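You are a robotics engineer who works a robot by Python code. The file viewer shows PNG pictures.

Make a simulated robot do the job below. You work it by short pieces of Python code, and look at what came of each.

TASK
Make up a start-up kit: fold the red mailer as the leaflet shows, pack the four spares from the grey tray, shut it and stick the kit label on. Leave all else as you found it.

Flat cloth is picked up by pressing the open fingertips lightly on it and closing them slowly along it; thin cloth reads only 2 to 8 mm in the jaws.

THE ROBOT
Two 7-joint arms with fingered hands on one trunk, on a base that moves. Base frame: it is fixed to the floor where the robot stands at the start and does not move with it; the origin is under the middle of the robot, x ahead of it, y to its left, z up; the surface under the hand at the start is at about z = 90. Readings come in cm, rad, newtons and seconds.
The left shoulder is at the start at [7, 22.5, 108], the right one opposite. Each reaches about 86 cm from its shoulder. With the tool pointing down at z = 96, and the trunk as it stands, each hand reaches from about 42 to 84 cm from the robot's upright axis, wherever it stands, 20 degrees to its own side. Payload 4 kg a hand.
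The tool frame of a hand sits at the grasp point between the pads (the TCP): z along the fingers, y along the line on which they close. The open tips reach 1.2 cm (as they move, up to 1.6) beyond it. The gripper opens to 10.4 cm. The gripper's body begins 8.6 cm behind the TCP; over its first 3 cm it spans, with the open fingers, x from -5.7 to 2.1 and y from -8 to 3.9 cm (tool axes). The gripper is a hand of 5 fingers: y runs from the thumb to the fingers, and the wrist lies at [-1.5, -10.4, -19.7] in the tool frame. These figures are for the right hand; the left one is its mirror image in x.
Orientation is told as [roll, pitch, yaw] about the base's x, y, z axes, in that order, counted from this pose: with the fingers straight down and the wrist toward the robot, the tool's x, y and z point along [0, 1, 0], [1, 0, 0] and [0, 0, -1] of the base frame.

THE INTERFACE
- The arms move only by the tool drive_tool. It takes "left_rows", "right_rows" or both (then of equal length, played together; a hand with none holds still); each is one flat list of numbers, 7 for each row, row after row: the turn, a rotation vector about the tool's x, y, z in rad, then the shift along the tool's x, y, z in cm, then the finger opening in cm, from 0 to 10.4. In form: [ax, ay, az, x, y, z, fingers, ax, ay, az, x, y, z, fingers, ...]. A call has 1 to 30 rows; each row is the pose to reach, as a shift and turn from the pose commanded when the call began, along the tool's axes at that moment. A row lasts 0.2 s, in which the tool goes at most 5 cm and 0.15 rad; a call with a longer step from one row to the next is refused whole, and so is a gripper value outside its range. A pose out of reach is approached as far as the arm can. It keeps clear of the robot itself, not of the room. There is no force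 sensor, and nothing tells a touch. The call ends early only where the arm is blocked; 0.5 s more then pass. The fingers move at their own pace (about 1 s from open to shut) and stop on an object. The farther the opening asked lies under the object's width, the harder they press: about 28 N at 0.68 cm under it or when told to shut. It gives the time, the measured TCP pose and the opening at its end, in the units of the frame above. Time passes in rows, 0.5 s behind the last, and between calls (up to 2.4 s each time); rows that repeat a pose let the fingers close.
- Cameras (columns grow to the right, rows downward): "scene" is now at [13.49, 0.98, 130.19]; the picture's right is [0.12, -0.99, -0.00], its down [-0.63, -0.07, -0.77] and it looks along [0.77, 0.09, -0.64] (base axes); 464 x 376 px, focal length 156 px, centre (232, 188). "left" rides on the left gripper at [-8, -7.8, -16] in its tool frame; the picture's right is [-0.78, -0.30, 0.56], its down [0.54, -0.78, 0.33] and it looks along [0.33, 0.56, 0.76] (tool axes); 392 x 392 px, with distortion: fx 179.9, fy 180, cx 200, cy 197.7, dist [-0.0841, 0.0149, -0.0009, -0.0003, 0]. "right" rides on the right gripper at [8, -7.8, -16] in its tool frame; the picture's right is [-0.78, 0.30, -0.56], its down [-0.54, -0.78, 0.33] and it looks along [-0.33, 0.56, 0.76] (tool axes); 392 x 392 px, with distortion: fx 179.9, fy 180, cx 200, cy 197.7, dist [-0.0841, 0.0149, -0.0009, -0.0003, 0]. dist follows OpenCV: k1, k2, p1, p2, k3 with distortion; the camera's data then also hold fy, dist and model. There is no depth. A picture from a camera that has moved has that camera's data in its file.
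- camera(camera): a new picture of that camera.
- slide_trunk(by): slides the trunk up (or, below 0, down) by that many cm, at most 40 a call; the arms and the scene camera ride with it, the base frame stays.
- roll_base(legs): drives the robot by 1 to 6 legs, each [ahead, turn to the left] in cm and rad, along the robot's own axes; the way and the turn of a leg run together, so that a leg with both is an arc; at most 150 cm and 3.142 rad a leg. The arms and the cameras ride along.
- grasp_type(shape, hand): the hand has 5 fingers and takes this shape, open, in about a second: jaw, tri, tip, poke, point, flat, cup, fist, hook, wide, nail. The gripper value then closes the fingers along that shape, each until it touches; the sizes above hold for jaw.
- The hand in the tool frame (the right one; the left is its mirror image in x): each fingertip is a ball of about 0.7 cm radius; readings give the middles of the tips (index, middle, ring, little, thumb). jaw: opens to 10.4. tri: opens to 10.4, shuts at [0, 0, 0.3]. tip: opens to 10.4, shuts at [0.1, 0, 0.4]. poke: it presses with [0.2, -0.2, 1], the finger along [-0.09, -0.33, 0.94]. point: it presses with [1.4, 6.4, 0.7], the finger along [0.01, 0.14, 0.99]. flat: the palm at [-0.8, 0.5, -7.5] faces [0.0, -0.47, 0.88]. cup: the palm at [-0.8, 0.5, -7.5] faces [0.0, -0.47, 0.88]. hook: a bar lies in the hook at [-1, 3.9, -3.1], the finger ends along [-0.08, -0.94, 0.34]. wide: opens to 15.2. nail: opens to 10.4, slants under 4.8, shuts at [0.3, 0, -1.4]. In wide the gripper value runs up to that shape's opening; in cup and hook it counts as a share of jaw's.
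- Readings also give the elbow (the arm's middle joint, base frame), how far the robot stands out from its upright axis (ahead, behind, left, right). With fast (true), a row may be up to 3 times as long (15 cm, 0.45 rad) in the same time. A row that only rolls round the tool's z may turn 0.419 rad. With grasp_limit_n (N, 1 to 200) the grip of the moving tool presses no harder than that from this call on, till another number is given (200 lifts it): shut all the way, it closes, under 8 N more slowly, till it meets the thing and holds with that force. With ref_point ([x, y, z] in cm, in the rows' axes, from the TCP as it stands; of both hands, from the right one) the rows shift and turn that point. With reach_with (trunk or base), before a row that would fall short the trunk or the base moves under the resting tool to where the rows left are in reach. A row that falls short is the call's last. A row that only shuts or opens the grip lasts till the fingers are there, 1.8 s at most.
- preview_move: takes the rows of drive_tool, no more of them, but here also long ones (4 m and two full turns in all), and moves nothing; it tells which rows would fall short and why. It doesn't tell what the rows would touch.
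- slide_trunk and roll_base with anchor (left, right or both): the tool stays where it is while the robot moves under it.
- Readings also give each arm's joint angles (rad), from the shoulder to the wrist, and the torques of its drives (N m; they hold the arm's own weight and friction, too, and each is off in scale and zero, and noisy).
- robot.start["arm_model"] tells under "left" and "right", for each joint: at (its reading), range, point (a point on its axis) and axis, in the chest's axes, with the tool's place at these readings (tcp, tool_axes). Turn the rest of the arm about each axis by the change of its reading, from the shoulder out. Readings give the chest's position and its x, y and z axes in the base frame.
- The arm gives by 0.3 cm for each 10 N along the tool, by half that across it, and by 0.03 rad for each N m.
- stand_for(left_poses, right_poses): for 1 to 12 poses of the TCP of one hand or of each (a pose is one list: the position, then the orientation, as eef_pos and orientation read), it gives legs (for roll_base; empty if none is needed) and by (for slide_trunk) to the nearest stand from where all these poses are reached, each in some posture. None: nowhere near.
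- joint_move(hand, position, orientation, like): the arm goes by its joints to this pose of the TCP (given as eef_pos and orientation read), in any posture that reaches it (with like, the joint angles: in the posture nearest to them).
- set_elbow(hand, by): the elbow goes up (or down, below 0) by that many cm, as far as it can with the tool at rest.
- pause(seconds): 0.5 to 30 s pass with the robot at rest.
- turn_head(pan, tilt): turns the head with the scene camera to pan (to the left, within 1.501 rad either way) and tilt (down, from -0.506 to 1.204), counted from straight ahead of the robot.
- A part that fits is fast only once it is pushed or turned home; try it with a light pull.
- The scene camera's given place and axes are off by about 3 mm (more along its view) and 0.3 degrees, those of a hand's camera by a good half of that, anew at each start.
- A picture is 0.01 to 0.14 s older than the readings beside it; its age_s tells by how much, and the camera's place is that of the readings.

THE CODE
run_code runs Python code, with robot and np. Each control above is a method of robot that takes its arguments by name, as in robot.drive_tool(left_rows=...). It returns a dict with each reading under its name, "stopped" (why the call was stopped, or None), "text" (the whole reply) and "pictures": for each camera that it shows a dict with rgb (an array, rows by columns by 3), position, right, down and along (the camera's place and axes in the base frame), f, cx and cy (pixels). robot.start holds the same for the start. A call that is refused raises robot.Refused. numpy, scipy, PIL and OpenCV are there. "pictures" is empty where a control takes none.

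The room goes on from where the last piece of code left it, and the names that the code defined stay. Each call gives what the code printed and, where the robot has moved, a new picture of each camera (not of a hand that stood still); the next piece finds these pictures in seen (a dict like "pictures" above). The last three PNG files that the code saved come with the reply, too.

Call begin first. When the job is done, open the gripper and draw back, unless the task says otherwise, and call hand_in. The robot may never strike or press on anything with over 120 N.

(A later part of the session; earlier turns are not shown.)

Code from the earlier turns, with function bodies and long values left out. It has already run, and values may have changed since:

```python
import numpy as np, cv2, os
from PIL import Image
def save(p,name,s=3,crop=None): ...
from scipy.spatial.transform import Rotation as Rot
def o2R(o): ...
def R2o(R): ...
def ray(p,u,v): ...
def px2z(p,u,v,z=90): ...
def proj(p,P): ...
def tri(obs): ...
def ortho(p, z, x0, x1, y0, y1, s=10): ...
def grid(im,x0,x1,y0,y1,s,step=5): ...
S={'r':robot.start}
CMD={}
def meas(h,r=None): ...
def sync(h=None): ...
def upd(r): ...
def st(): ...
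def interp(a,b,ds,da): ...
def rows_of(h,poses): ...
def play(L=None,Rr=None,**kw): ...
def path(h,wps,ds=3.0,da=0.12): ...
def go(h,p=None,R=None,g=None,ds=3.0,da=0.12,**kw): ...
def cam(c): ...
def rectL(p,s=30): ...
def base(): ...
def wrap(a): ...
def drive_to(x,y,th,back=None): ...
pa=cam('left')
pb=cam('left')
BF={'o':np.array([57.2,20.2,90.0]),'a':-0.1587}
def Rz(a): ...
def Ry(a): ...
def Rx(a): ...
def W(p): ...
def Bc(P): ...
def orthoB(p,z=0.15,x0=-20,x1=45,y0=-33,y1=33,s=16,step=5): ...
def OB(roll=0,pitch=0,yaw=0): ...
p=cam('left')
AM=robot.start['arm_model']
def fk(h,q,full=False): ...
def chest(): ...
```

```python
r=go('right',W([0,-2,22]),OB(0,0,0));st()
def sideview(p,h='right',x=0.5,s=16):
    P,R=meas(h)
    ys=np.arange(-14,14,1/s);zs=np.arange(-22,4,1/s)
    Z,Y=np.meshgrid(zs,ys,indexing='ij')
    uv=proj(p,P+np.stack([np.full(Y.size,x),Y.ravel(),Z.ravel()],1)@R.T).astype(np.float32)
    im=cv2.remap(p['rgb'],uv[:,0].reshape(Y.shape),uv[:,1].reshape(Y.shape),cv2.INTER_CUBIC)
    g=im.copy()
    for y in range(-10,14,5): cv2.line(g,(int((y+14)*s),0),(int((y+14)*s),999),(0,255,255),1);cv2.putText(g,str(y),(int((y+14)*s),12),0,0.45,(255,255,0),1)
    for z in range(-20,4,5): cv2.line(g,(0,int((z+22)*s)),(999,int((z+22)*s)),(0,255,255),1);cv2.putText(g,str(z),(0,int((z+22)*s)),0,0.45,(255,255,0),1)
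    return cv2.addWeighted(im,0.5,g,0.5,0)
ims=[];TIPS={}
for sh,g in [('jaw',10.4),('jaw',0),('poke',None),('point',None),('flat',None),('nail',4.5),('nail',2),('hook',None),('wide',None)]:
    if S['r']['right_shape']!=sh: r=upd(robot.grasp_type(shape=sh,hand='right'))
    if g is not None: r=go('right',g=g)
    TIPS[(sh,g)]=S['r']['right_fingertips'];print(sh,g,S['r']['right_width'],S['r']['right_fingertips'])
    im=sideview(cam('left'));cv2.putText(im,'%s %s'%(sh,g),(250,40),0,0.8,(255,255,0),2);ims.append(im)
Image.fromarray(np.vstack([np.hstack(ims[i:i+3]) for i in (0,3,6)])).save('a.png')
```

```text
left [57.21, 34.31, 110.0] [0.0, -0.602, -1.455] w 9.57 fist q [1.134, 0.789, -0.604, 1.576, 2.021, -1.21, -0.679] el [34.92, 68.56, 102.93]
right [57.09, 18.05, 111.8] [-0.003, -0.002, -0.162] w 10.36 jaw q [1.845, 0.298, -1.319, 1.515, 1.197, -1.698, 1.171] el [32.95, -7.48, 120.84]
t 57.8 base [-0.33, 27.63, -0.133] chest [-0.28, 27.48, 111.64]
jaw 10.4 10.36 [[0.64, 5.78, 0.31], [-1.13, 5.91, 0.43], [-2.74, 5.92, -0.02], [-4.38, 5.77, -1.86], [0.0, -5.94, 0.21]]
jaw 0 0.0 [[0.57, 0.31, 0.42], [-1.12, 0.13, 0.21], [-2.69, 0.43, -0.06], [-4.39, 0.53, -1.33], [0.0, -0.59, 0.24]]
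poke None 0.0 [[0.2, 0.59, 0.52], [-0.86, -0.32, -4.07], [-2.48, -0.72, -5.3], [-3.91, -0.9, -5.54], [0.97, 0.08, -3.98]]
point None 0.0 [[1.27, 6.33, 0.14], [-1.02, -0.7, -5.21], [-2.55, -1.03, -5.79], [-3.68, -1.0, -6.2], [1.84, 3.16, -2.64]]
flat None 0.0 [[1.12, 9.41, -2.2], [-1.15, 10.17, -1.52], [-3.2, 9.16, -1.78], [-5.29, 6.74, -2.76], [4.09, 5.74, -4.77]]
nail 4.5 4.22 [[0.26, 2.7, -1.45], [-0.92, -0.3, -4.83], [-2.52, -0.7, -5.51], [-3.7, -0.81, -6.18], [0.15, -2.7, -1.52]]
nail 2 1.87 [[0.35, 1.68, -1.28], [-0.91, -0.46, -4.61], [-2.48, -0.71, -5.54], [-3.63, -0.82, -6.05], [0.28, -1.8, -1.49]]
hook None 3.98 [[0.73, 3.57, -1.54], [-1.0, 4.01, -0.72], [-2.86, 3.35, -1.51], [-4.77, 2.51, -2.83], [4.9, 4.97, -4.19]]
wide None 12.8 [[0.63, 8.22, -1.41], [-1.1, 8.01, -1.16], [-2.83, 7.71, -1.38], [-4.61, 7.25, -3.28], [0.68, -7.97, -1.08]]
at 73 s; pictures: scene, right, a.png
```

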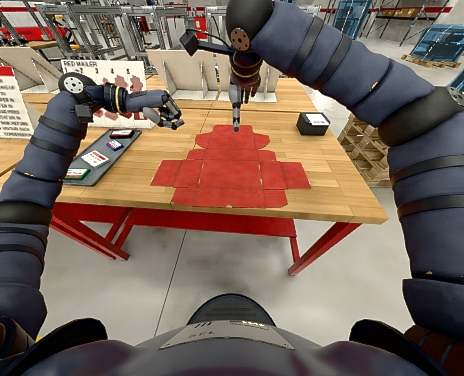

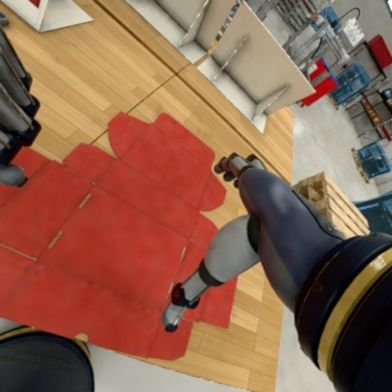

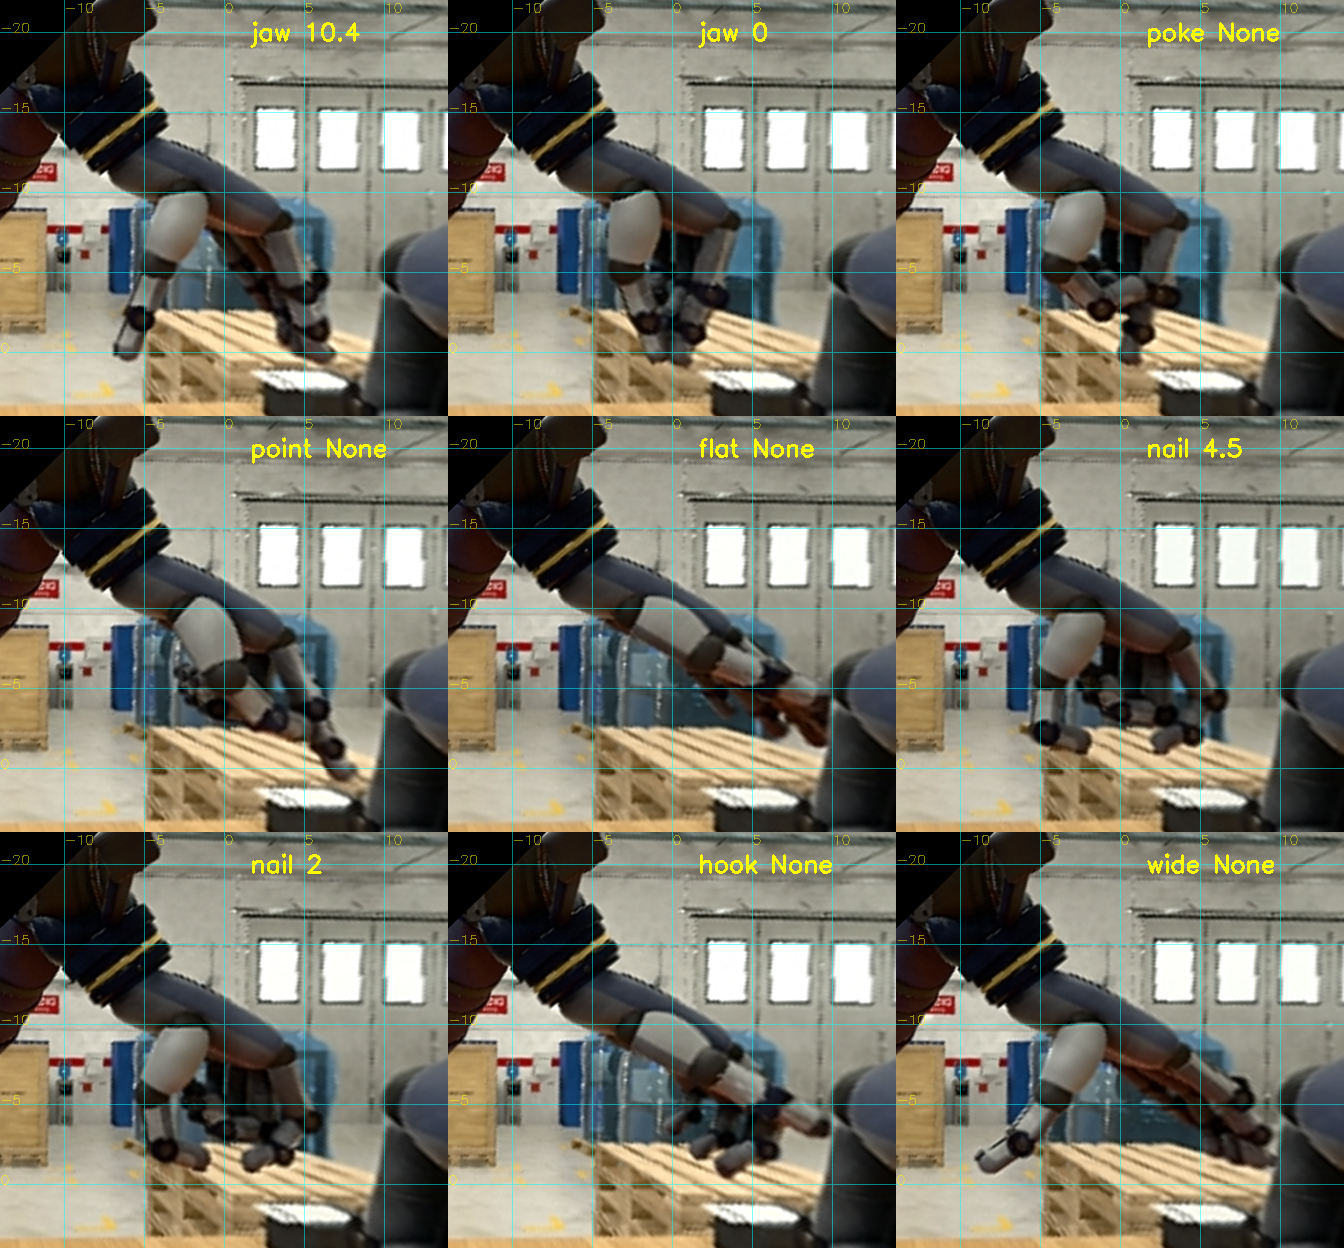

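```python
r=upd(robot.grasp_type(shape='jaw',hand='right'));CMD['right'][2]=10.4
r=go('right',W([0,-26,20]),OB(0,-0.3,0.3))
r=upd(robot.grasp_type(shape='jaw',hand='left'));CMD['left'][2]=10.4
def jac(h):
    q=np.array(S['r'][h+'_joint angles']);c,Rc=chest();P,R=fk(h,q);J=[]
    for i in range(7):
        d=q.copy();d[i]+=1e-4;P2,R2=fk(h,d)
        J.append(np.r_[Rc@(P2-P)/1e-4/100,Rc@Rot.from_matrix(R2@R.T).as_rotvec()/1e-4])
    return np.array(J).T
def tq(h): return np.array(S['r'][h+'_joint torques'])
def force(h,t0):
    J=jac(h)[:3];return -np.linalg.lstsq(J.T,tq(h)-t0,rcond=None)[0]
def tipsB(h):
    P,R=meas(h);return Bc(P+np.array(S['r'][h+'_fingertips'])@R.T)
r=go('left',W([2,4,8]),OB(0,0,-1.2),g=7)
r=go('left',W([2,4,2.2]),ds=1.5);t0=tq('left')
for z in [1.9,1.6,1.4,1.2,1.0,0.8]:
    r=go('left',W([2,4,z]))
    F=force('left',t0)
    print(z,np.round(Bc(meas('left')[0]),2),np.round(F,1),np.round(tipsB('left')[:,2],2),S['r']['left_width'])
    if F[2]>10: break
st()
```

```text
1.9 [2.13 3.86 1.81] [0.  0.4 0.2] [1.38 1.4  1.76 3.1  1.58] 7.22
1.6 [2.12 4.01 1.45] [ 2.  -1.7 -0.4] [1.02 1.04 1.39 2.74 1.23] 7.23
1.4 [2.13 4.   1.44] [-0.3  0.3  1.8] [1.01 1.03 1.38 2.73 1.22] 7.23
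1.2 [2.03 3.93 1.45] [0.9 0.7 4.2] [1.04 1.07 1.43 2.79 1.2 ] 7.21
1.0 [2.08 4.01 1.44] [0.8 1.2 8.4] [1.05 1.01 1.44 2.8  1.24] 6.78
left err [ 0.08 -0.    0.68] 0.007
0.8 [2.08 4.01 1.48] [ 0.8 -0.4 11. ] [1.08 1.04 1.48 2.84 1.11] 7.18
left [59.89, 23.83, 91.48] [0.0, -0.006, -1.363] w 7.18 jaw q [1.26, 0.456, -1.093, 1.388, 1.485, -1.239, -0.421] el [39.93, 57.72, 103.65]
right [52.79, -5.72, 109.97] [-0.006, -0.298, 0.137] w 9.69 jaw q [1.607, 1.138, -1.166, 1.955, 1.244, -1.166, 0.59] el [14.93, -26.86, 113.29]
t 84.6 base [-0.33, 27.63, -0.133] chest [-0.54, 27.51, 112.04]
at 85 s; pictures: scene, right, left
```

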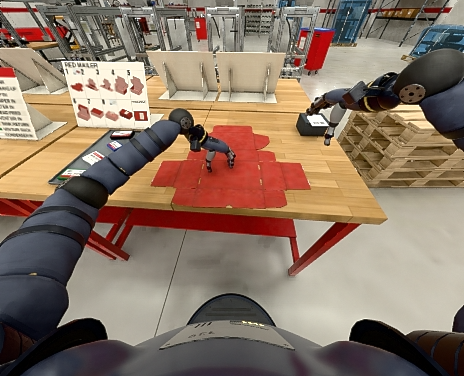

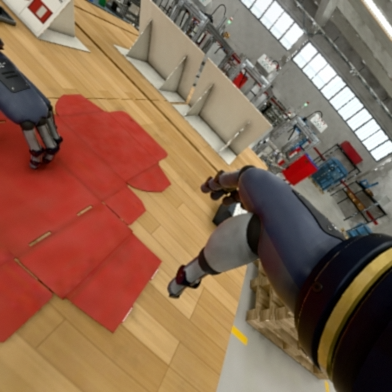

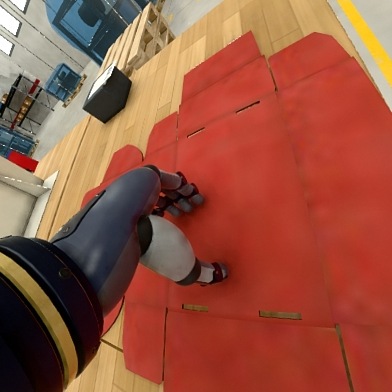

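```python
r=go('left',W([2,4,1.05]))
BF0=dict(BF)
BF={'o':W([-3.5,0,0]),'a':-0.1587-0.055}
r=go('left',W([2,4,1.05]),OB(0,0,-1.2),ds=0.5,da=0.02)
r=go('left',W([2,4,10]),ds=2)
r=upd(robot.roll_base(legs=[[0,-0.08],[-8,0]]));sync();st()
r=go('left',W([0,16,14]),OB(0,0,-0.5));p=cam('left')
Image.fromarray(orthoB(p,z=0.3,s=16)).save('a.png')
```

```text
left [48.06, 21.53, 100.01] [-0.003, -0.001, -1.496] w 6.88 jaw q [1.396, 0.483, -1.049, 1.492, 1.585, -1.381, -0.333] el [35.25, 57.04, 107.5]
right [42.08, -8.04, 110.02] [-0.006, -0.304, 0.058] w 9.69 jaw q [1.614, 1.134, -1.162, 1.95, 1.251, -1.175, 0.586] el [3.12, -26.18, 113.25]
t 92.9 base [-8.04, 28.99, -0.209] chest [-8.6, 29.26, 111.62]
at 95 s; pictures: scene, right, left, a.png
```

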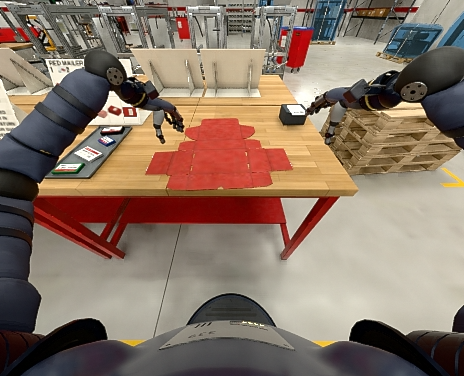

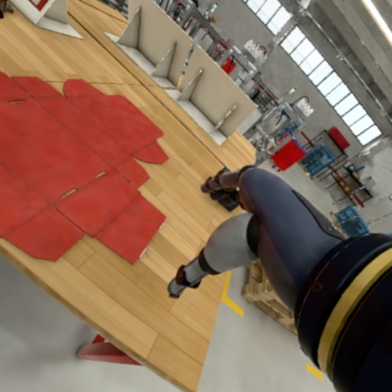

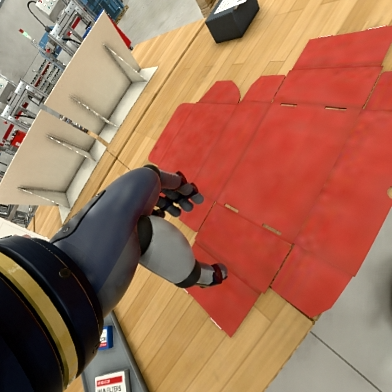

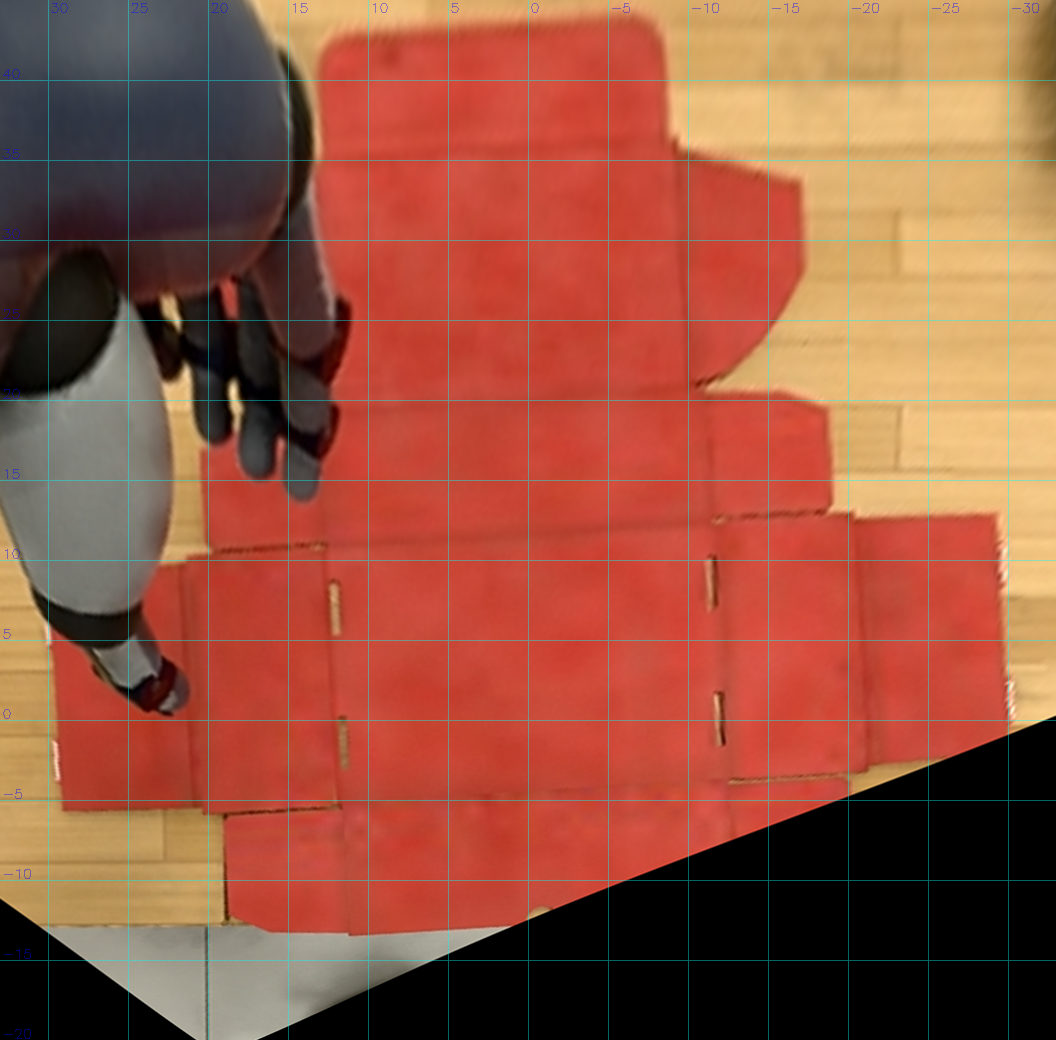

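```python
BF=dict(BF0)
r=go('left',W([3,4,5]),OB(0,0,-1.2),g=7)
r=go('left',W([3,4,1.9]),ds=1.5);t0=tq('left')
r=go('left',W([3,4,0.4]),ds=0.5);print(np.round(force('left',t0)@Rz(BF['a']),1),np.round(Bc(meas('left')[0]),2))
for u in [2,1,0]:
    r=go('left',W([u,4,0.4]),ds=0.4);print(np.round(force('left',t0)@Rz(BF['a']),1),np.round(Bc(meas('left')[0]),2),np.round(tipsB('left')[:,2],2))
p=cam('left')
Image.fromarray(orthoB(p,z=0.3,s=16)).save('a.png')
```

```text
left err [ 0.21 -0.29  0.92] 0.012
[ 1.9  0.1 13.8] [3.25 3.75 1.32]
left err [ 0.63 -0.28  0.91] 0.017
[ 7.8  0.3 15.3] [2.67 3.82 1.31] [0.88 0.92 1.33 2.75 1.1 ]
left err [ 0.38 -0.21  1.2 ] 0.014
[ 6.2 -0.7 14.9] [1.41 3.85 1.6 ] [1.16 1.21 1.6  3.02 1.23]
left err [ 0.6  -0.34  1.09] 0.016
[ 5.8 -1.1 17.3] [0.64 3.76 1.49] [1.05 1.14 1.5  2.92 1.16]
at 105 s; pictures: scene, left, a.png
```

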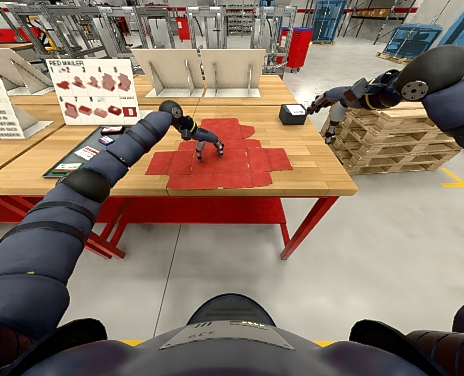

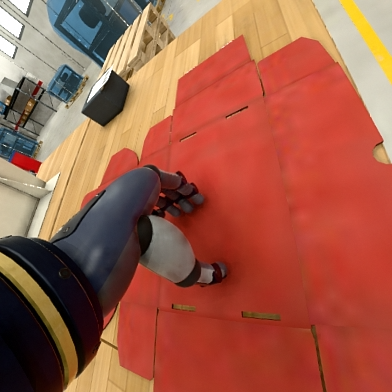

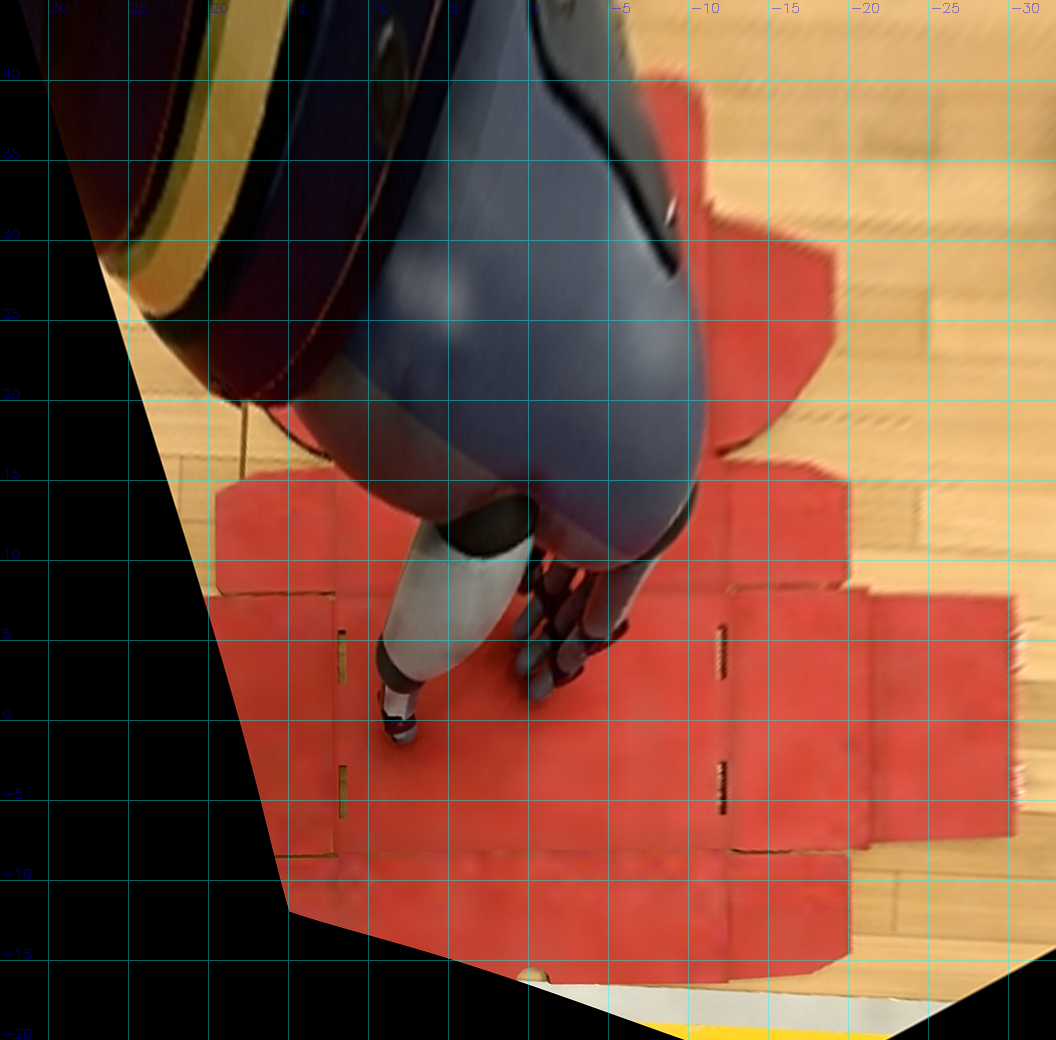

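```python
ZT=0.2
def panels(a):
    # angles in degrees; returns dict name->Nx3 in B
    g=lambda k: np.radians(a.get(k,0.))
    out={}
    def hinge(pt,ax,ang):
        R=Rot.from_rotvec(np.array(ax,float)*ang).as_matrix();pt=np.array([pt[0],pt[1],ZT]);T=np.eye(4);T[:3,:3]=R;T[:3,3]=pt-R@pt;return T
    def add(n,T,pts): 
        P=np.array([[x,y,ZT,1] for x,y in pts]);out[n]=(P@T.T)[:,:3]
    I=np.eye(4)
    add('base',I,[(-8.05,-12.3),(8.05,-12.3),(8.05,12.3),(-8.05,12.3)])
    TF=hinge((-8.05,0),(0,1,0),g('F'));add('F',TF,[(-8.05,-12.05),(-16.25,-12.05),(-16.25,12.05),(-8.05,12.05)])
    TB=hinge((8.05,0),(0,-1,0),g('B'));add('B',TB,[(8.05,-12.05),(16.5,-12.05),(16.5,12.05),(8.05,12.05)])
    TL=TB@hinge((16.5,0),(0,-1,0),g('L'));add('L',TL,[(16.5,-11.3),(32.2,-11.3),(32.2,11.3),(16.5,11.3)])
    TT=TL@hinge((32.2,0),(0,-1,0),g('T'));add('T',TT,[(32.2,-10.8),(38.3,-10.8),(39.6,-10.2),(40.1,-9),(40.1,9),(39.6,10.2),(38.3,10.8),(32.2,10.8)])
    for s,n in ((1,'l'),(-1,'r')):
        add('EF'+n,TF@hinge((0,12.05*s),(s,0,0),g('EF'+n)),[(-8.4,12.05*s),(-8.4,19.5*s),(-14.7,19.5*s),(-15.8,17.2*s),(-16.1,12.05*s)])
        add('EB'+n,TB@hinge((0,12.05*s),(s,0,0),g('EB'+n)),[(8.4,12.05*s),(8.4,19.5*s),(14.7,19.5*s),(15.9,17.2*s),(16.2,12.05*s)])
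        add('W'+n,TL@hinge((0,11.3*s),(s,0,0),g('W'+n)),[(16.6,11.3*s),(17.3,13.5*s),(19.5,16.3*s),(23.3,18.9*s),(28.9,18.9*s),(31.6,11.3*s)])
        TS=hinge((0,12.3*s),(s,0,0),g('S'+n));add('S'+n,TS,[(-8.1,12.3*s),(-8.1,20.7*s),(8.1,20.7*s),(8.1,12.3*s)])
        TI=TS@hinge((0,20.7*s),(s,0,0),g('I'+n)/2)@hinge((0,21.3*s),(s,0,0),g('I'+n)/2);add('I'+n,TI,[(-7.6,21.3*s),(-7.6,29.5*s),(7.6,29.5*s),(7.6,21.3*s)])
    return out
def overlay(p,a,s=3,crop=None,only=None,col=(0,255,255),pts=None):
    im=cv2.resize(p['rgb'],None,fx=s,fy=s,interpolation=cv2.INTER_CUBIC)
    for n,P in (panels(a).items() if a is not None else []):
        if only and n not in only: continue
        for i in range(len(P)):
            seg=np.linspace(P[i],P[(i+1)%len(P)],8);uv=(proj(p,W(seg))+0.5)*s-0.5
            if (np.abs(uv)<5000).all(): cv2.polylines(im,[np.round(uv*8).astype(np.int32)],False,col,1,cv2.LINE_AA,3)
    if pts is not None:
        for uv in (proj(p,W(pts))+0.5)*s-0.5: cv2.circle(im,(int(uv[0]),int(uv[1])),4,(255,255,0),1)
    if crop: im=im[crop[1]*s:crop[3]*s,crop[0]*s:crop[2]*s]
    return im
def sv(im,n): Image.fromarray(np.ascontiguousarray(im)).save(n)
def mir(h,t): return np.array(t,float)*([-1,1,1] if h=='left' else [1,1,1])
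PT=[1.27,6.33,0.14]
def at(h,tipB,R,t=PT): return W(tipB)-R@mir(h,t)
def prev(h,wps):
    Q=[];cur=CMD[h]
    for w in wps: Q.append([np.array(w[0]),w[1],cur[2]])
    r=robot.preview_move(**{h+'_rows':rows_of(h,Q)});print(r['text'][:700])
r=go('left',W([0,4,8]),ds=2)
r=go('left',W([-14,22,14]),OB(0,-0.5,-0.3))
r=upd(robot.grasp_type(shape='point',hand='left'))
r=go('right',W([3.5,-5,6]),OB(0,0,1.2),g=4)
r=go('right',W([3.5,-5,1.9]),ds=1.5);tR=tq('right')
r=go('right',W([3.5,-5,0.8]),ds=0.5);print(force('right',tR),tipsB('right'))
R=OB(0,-0.95,-0.2)
prev('left',[(at('left',[-19,10,3],R),R),(at('left',[-19,10,-1],R),R),(at('left',[-16.5,10,-1],R),R)])
st();sv(overlay(cam('right'),{}),'a.png')
```

```text
right err [ 0.27 -0.07  0.73] 0.007
[-3.14177376 -2.71916301 15.65442988] [[ 4.26700835 -2.25351014  1.1327259 ]
 [ 5.70435791 -2.89019967  1.12546601]
 [ 7.32418609 -3.43904354  1.64922842]
 [ 8.85324176 -3.77428903  2.78351199]
 [ 2.75102555 -7.65967042  1.23581412]]
left hand would fall short: row 1, 2, 3 (row 1: joint 4 at its end (1 is at the shoulder); short by 15.3 cm and 0.349 rad; another posture of the arm reaches the last pose; with reach_with the robot looks for a place from which the rows are in reach)
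left fingertips at the last pose, as now bent (base frame): [[42.5, 32.6, 88.9], [35.1, 37.9, 86.6], [35.2, 39.5, 86.6], [35.3, 40.7, 87.0], [38.6, 33.7, 87.9]]
left [46.69, 43.9, 103.92] [0.0, -0.499, -0.461] w 9.59 point q [0.99, 1.41, -0.775, 2.36, 0.871, -0.922, 0.873] el [16.17, 80.18, 109.05]
right [60.14, 14.64, 91.53] [-0.002, -0.005, 1.046] w 4.05 jaw q [1.449, 0.07, -1.189, 0.592, 1.662, -1.215, -0.838] el [25.93, -1.55, 108.39]
t 117.8 base [-8.03, 28.99, -0.209] chest [-8.53, 29.26, 111.87]
at 118 s; pictures: scene, right, left, a.png
```

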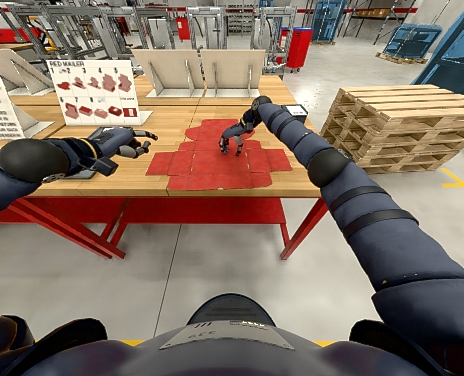

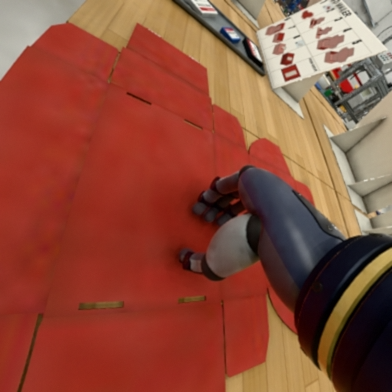

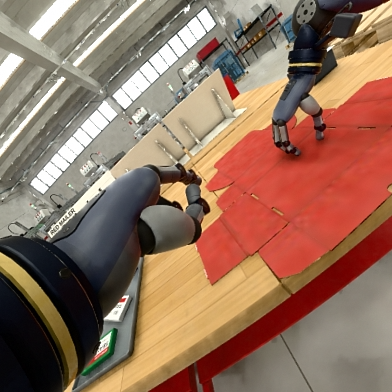

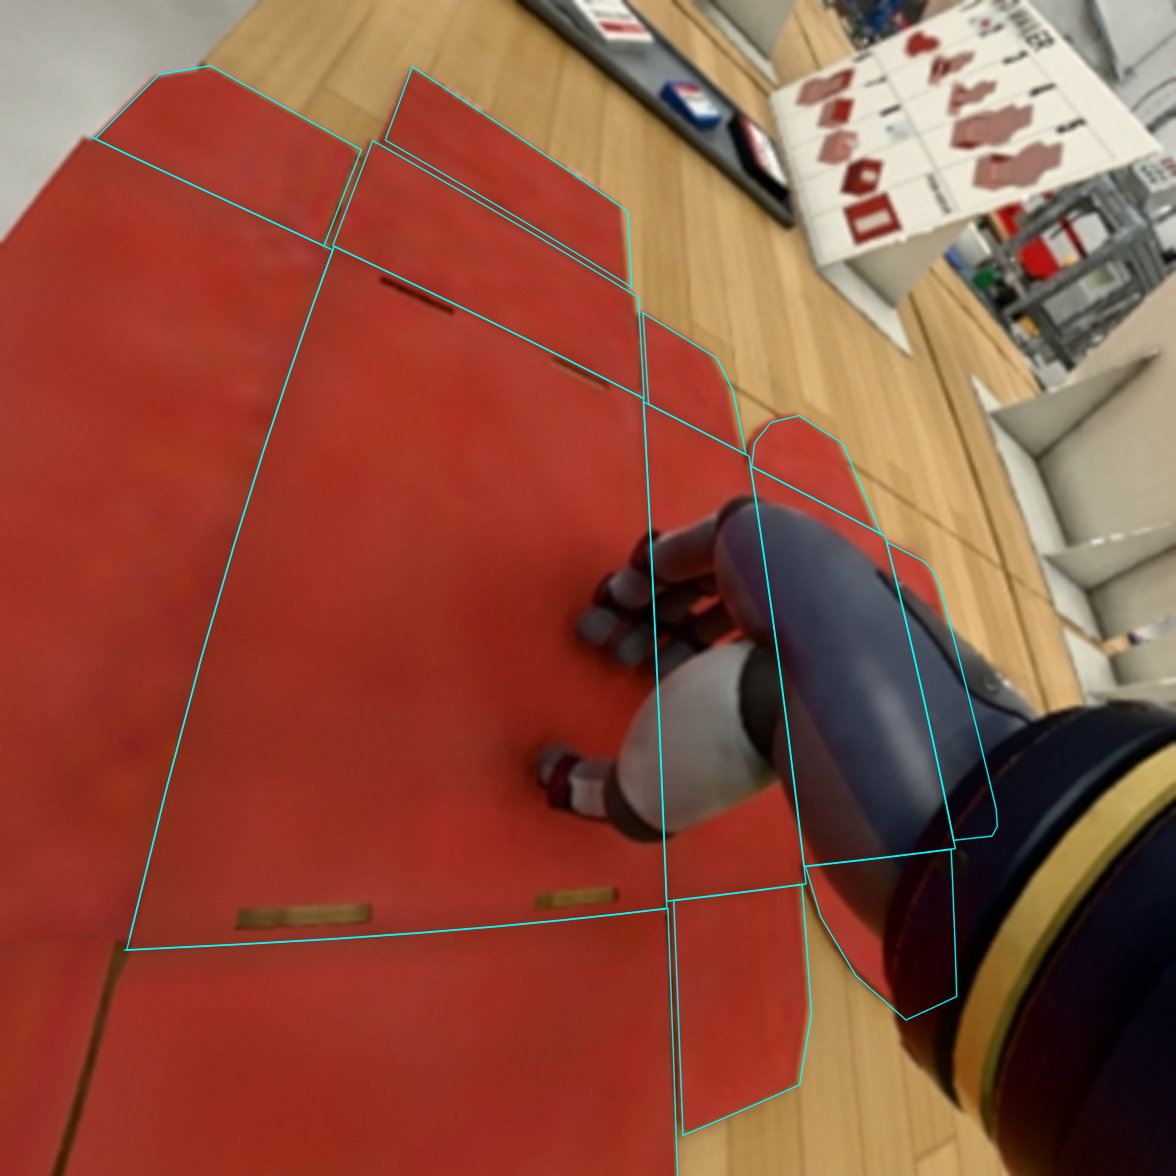

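```python
r=upd(robot.grasp_type(shape='nail',hand='left'))
r=go('left',g=4.5);print(S['r']['left_fingertips'])
NT=[0.15,-2.7,-1.52];NI=[0.26,2.7,-1.45]
R=OB(0,-0.45,-0.3)
def tipgo(h,pts,R,t,ds=1.0,da=0.1,g=None,**kw):
    Rs=R if isinstance(R,list) else [R]*len(pts)
    Q=path(h,[(at(h,p,Ri,t),Ri,g) for p,Ri in zip(pts,Rs)],ds,da)
    return play(Q,None,**kw) if h=='left' else play(None,Q,**kw)
r=tipgo('left',[[-18,10,6]],R,NT,ds=3)
r=tipgo('left',[[-18,10,-0.75]],R,NT,ds=1.5);tL=tq('left')
r=tipgo('left',[[-16.5,10,-0.75]],R,NT,ds=0.5);print(np.round(tipsB('left'),2),force('left',tL));st()
p=cam('left');sv(overlay(p,{},5,(130,140,300,310)),'a.png')
```

```text
[[-0.12, 2.94, -1.37], [0.94, -0.4, -4.65], [2.53, -0.73, -5.59], [3.6, -0.85, -6.15], [-0.17, -2.99, -1.48]]
[[-11.44   8.65   1.4 ]
 [-15.35  10.98   2.9 ]
 [-15.55  12.71   3.61]
 [-15.57  13.83   4.06]
 [-16.56  10.32  -1.28]] [-5.30969753  2.06090063 -0.73441144]
left [45.49, 31.57, 88.89] [0.001, -0.45, -0.462] w 4.49 nail q [0.794, 0.916, -1.066, 2.295, 0.201, -1.145, 1.103] el [24.22, 70.82, 97.48]
right [60.08, 14.83, 91.48] [-0.002, -0.001, 1.043] w 4.07 jaw q [1.463, 0.072, -1.227, 0.588, 1.698, -1.206, -0.838] el [26.16, -1.41, 108.59]
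t 125.0 base [-8.03, 28.99, -0.209] chest [-8.5, 29.23, 111.67]
at 125 s; pictures: scene, left, a.png
```

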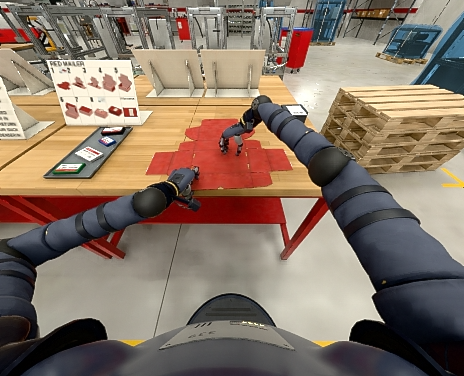

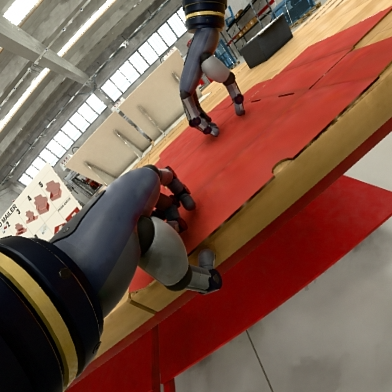

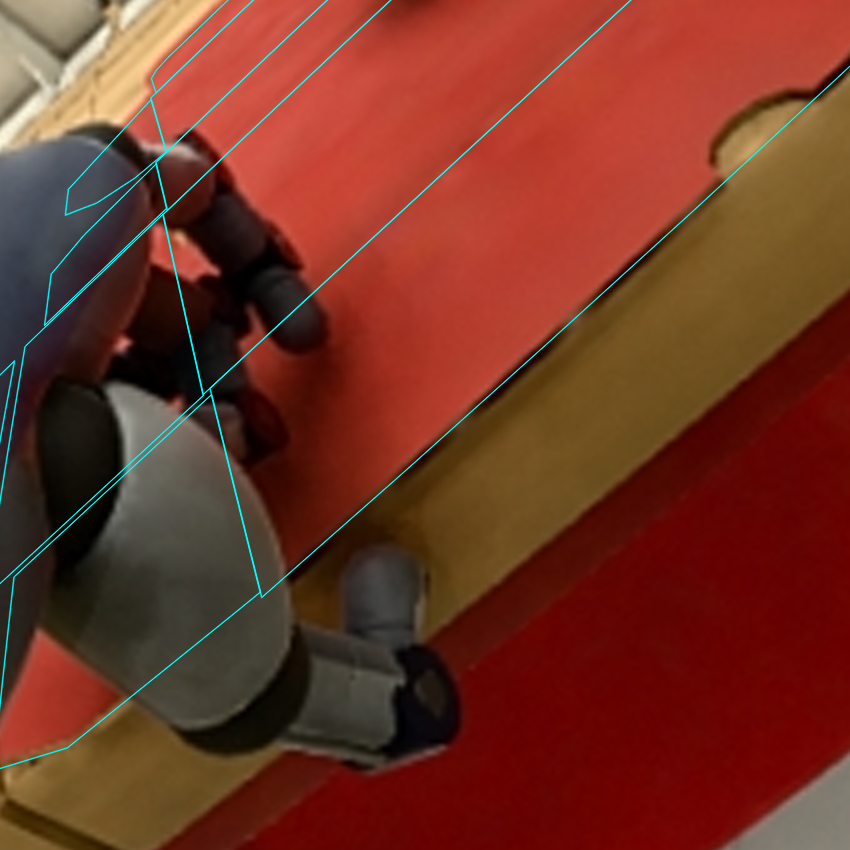

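```python
NT=[0.15,-2.9,-1.5]
def arcF(th,r=6.7,off=0.85,v=10):
    t=np.radians(th);return [-8.05-r*np.cos(t)-off*np.sin(t),v,ZT+r*np.sin(t)-off*np.cos(t)]
r=tipgo('left',[[-16.6,10,-0.5],[-16.5,10,1.0],[-15.3,10,1.6]],R,NT,ds=0.4)
print(np.round(tipsB('left')[4],2),force('left',tL))
p1=cam('left')
r=tipgo('left',[arcF(t) for t in (25,35,45,60)],R,NT,ds=0.6)
print(np.round(tipsB('left')[4],2),force('left',tL))
p=cam('right');sv(overlay(p,{'F':60},2),'a.png');save(p1,'b.png',4,(130,140,300,310))
```

```text
left err [-0.79  0.29 -0.8 ] 0.018
[-16.55  10.17   0.28] [-27.74377618  11.77949819  -7.95634447]
[-12.43  10.11   5.06] [-6.84999596  5.46307753 -5.75363212]
at 130 s; pictures: scene, right, left, a.png, b.png
```

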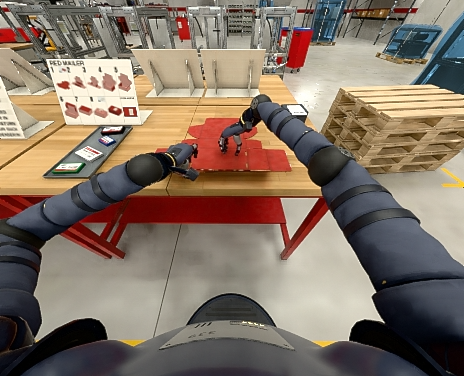

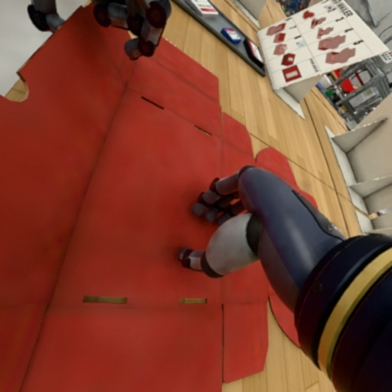

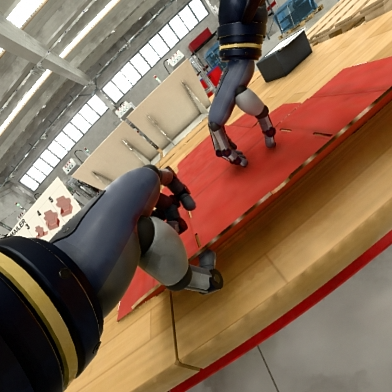

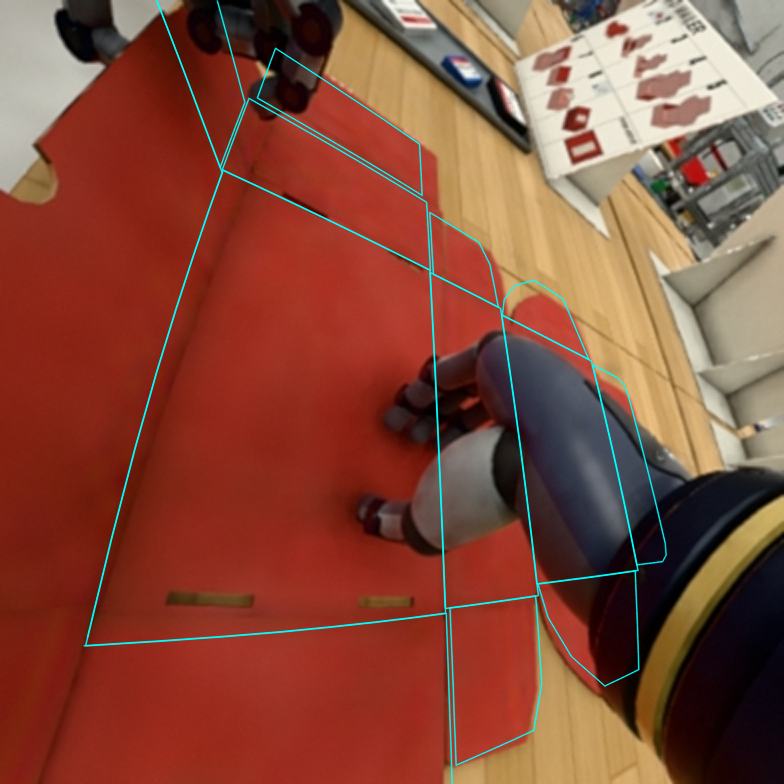

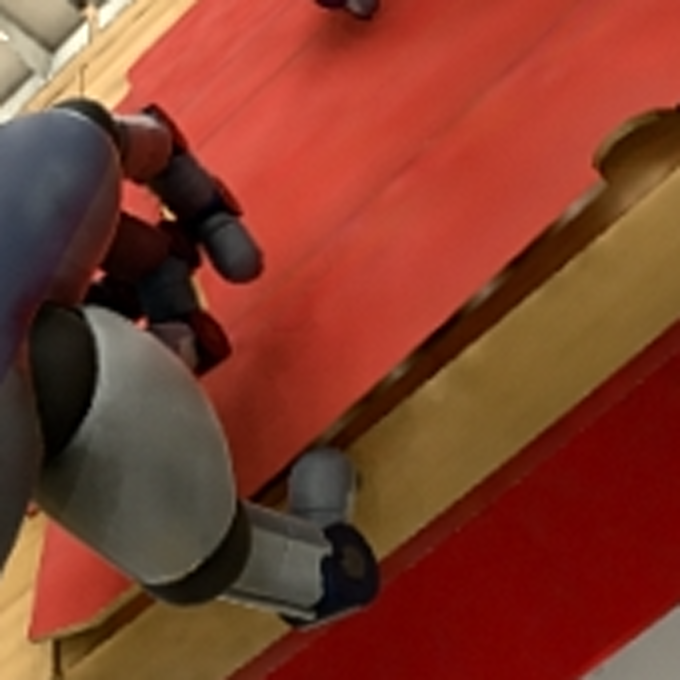

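```python
from scipy.optimize import minimize,least_squares
def masks(p):
    im=p['rgb'].astype(np.float32)+1;r,g,b=im[...,0],im[...,1],im[...,2]
    q=g/r
    red=np.clip((0.60-q)/0.16,0,1)*(r>55)*(b/r<0.6)*(b/(g+1)>0.45)*(q>0.13)
    bg=np.clip((q-0.50)/0.14,0,1)*(r>110)*((b/r<0.75)|(r>150))
    return red.astype(np.float32),bg.astype(np.float32)
def sil(p,a,bf,ss=3):
    H,Wd=p['rgb'].shape[:2];m=np.zeros((H*ss,Wd*ss),np.uint8);Rb=Rz(bf['a'])
    for n,P in panels(a).items():
        Q=np.concatenate([np.linspace(P[i],P[(i+1)%len(P)],4,endpoint=False) for i in range(len(P))])
        uv=proj(p,bf['o']+Q@Rb.T);uv=uv[(np.abs(uv)<3000).all(1)]
        if len(uv)>2: cv2.fillPoly(m,[np.round(((uv+0.5)*ss-0.5)*8).astype(np.int32)],255,cv2.LINE_8,3)
    return cv2.resize(m,(Wd,H),interpolation=cv2.INTER_AREA).astype(np.float32)/255
ANG={}
def fit(ps,keys=(),pose=True,a0=None,apply=True,band=14):
    global BF
    a0=dict(ANG if a0 is None else a0);M=[]
    for p in ps:
        red,bg=masks(p);near=cv2.dilate((sil(p,a0,BF)>0).astype(np.uint8),np.ones((2*band+1,)*2,np.uint8));M.append((red*near,bg))
    def un(x):
        a=dict(a0);bf=dict(BF);i=0
        if pose: bf={'o':BF['o']+np.array([x[0],x[1],0]),'a':BF['a']+x[2]*0.04};i=3
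        for k in keys: a[k]=a0.get(k,0)+x[i]*8;i+=1
        return a,bf
    def cost(x):
        a,bf=un(x);c=0
        for p,(red,bg) in zip(ps,M):
            s=sil(p,a,bf);c+=(s*bg).sum()+((1-s)*red).sum()
        return c+0.5*np.sum(x**2)
    n=3*pose+len(keys);x=np.zeros(n);c=cost(x)
    for stp in (1,0.5,0.25,0.1,0.05):
        for it in range(8):
            imp=False
            for i in range(n):
                for sg in (1,-1):
                    for k in range(8):
                        y=x.copy();y[i]+=sg*stp;cy=cost(y)
                        if cy<c: x,c,imp=y,cy,True
                        else: break
            if not imp: break
    a,bf=un(x)
    print('fit',np.round(bf['o'],2),round(bf['a'],4),{k:round(v) for k,v in a.items() if v},'cost',round(c))
    if apply: BF=bf;ANG.update(a)
    return a,bf
def pics(): return [cam('scene'),cam('left'),cam('right')]
def show(ps,a=None,name='a.png',s=2):
    a=ANG if a is None else a
    i0=overlay(ps[0],a,2*s,(134,60,330,256))
    sv(np.hstack([i0]+[overlay(p,a,s) for p in ps[1:]]) if len(ps)<3 else np.vstack([np.hstack([i0,cv2.resize(ps[0]['rgb'][60:256,134:330],None,fx=2*s,fy=2*s,interpolation=cv2.INTER_CUBIC)]),np.hstack([overlay(p,a,s) for p in ps[1:3]])]),name)
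import time
ps=pics();t=time.time();fit(ps,['F','EFl','EFr'],a0={'F':45});print(time.time()-t);show(ps)
```

```text
fit [58.2 20.5 90. ] -0.2247 {'F': 43, 'EFl': 42, 'EFr': 23} cost 3051
5.133371591567993
at 130 s; pictures: a.png
```

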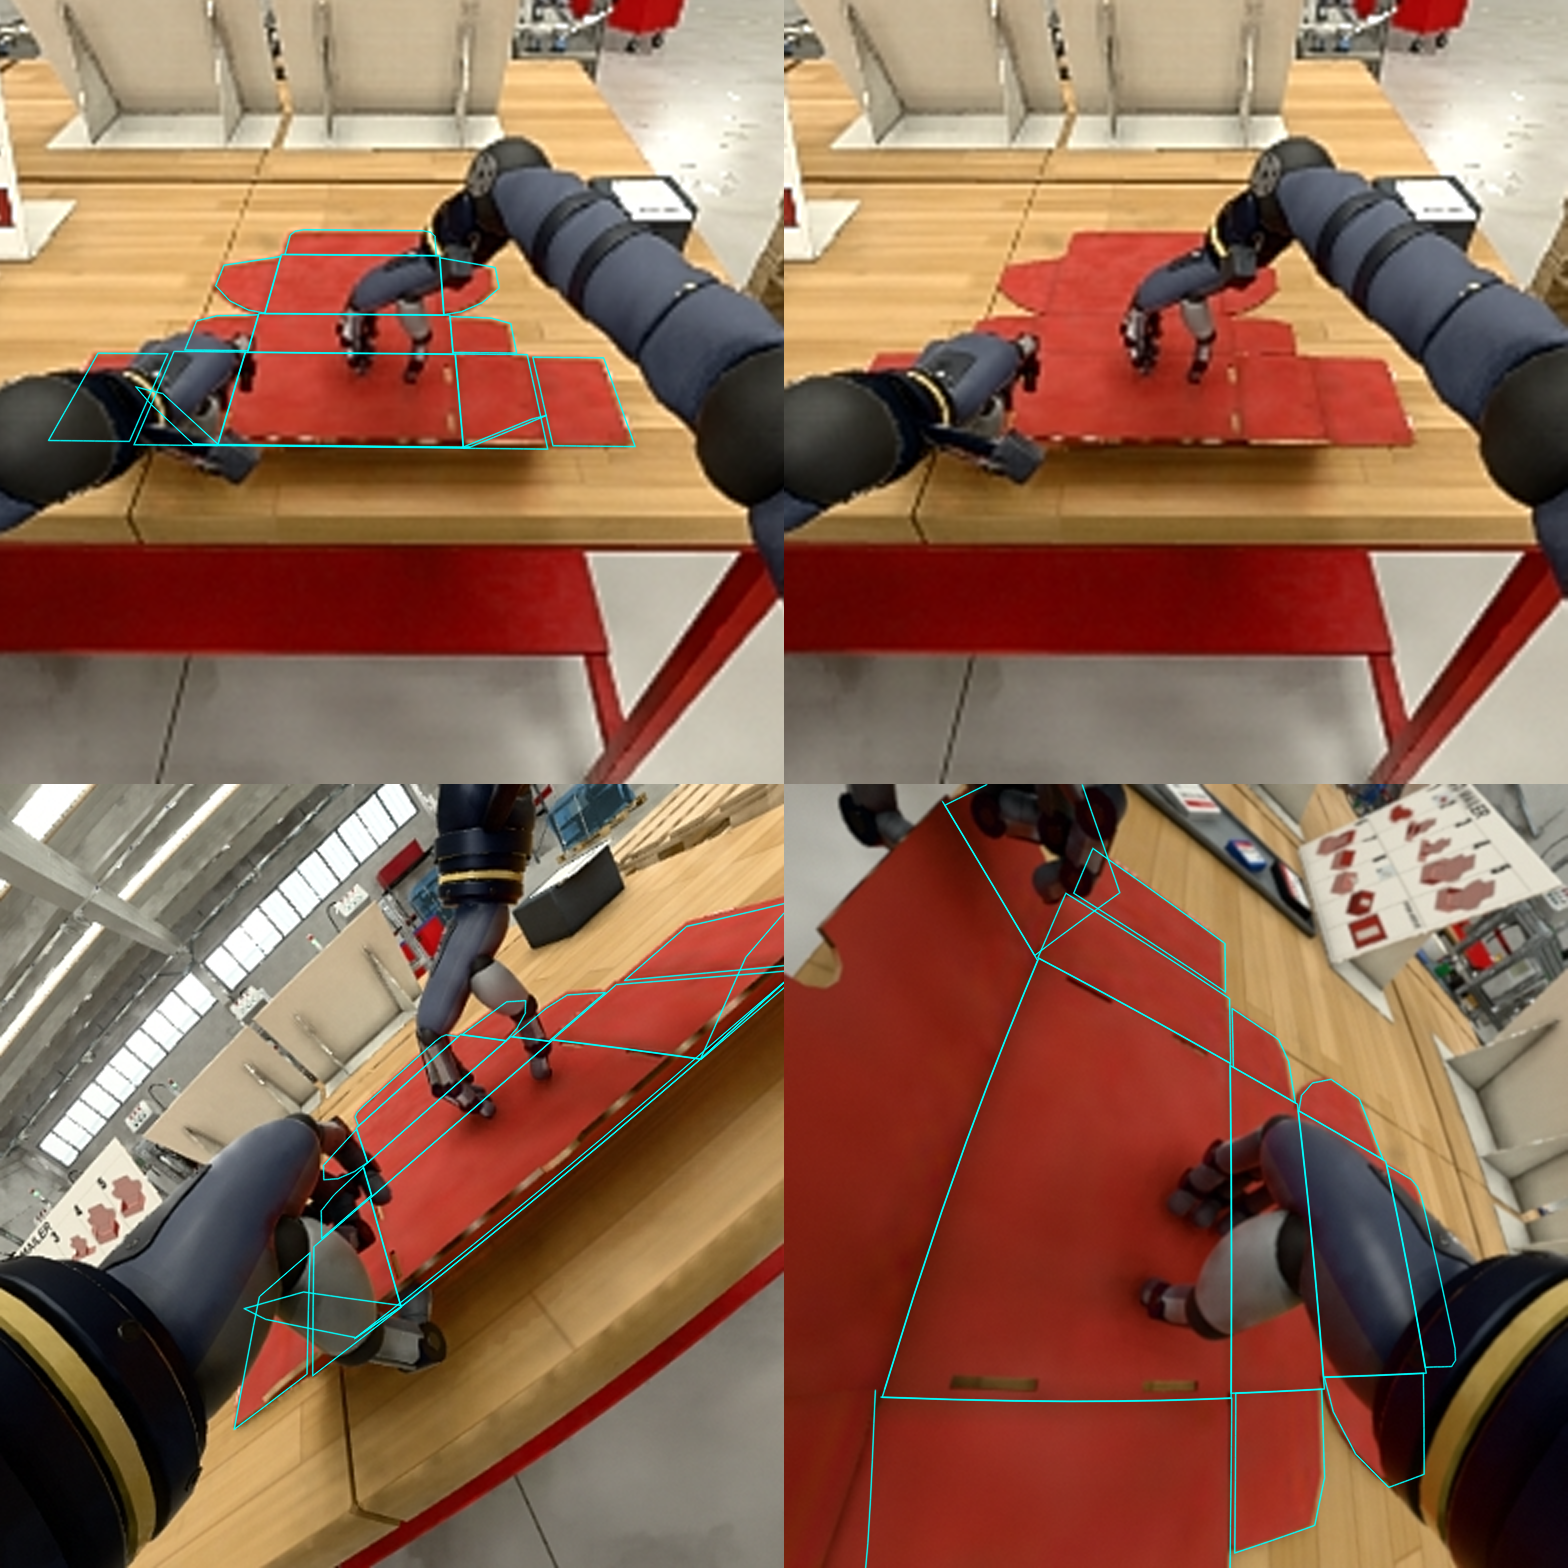

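```python
ANG.update(EFl=0,EFr=0)
R=OB(0,-0.45,-0.3)
r=tipgo('left',[arcF(t,v=8) for t in (55,70,85,100)],R,NT,ds=0.8)
print(np.round(tipsB('left')[4],2))
ps=pics();fit(ps,['F'],a0={'F':98});show(ps,name='a.png')
r=tipgo('left',[[-10,8,7.5],[-16,8,8.5]],R,NT,ds=1)
ps=pics();fit(ps,['F'],a0={'F':70});show(ps,name='b.png')
```

```text
[-7.52  8.1   7.01]
fit [59.25 19.85 90.  ] -0.2887 {'F': 90} cost 2262
fit [58.75 20.   90.  ] -0.2867 {'F': 62} cost 2928
at 134 s; pictures: scene, right, left, a.png, b.png
```

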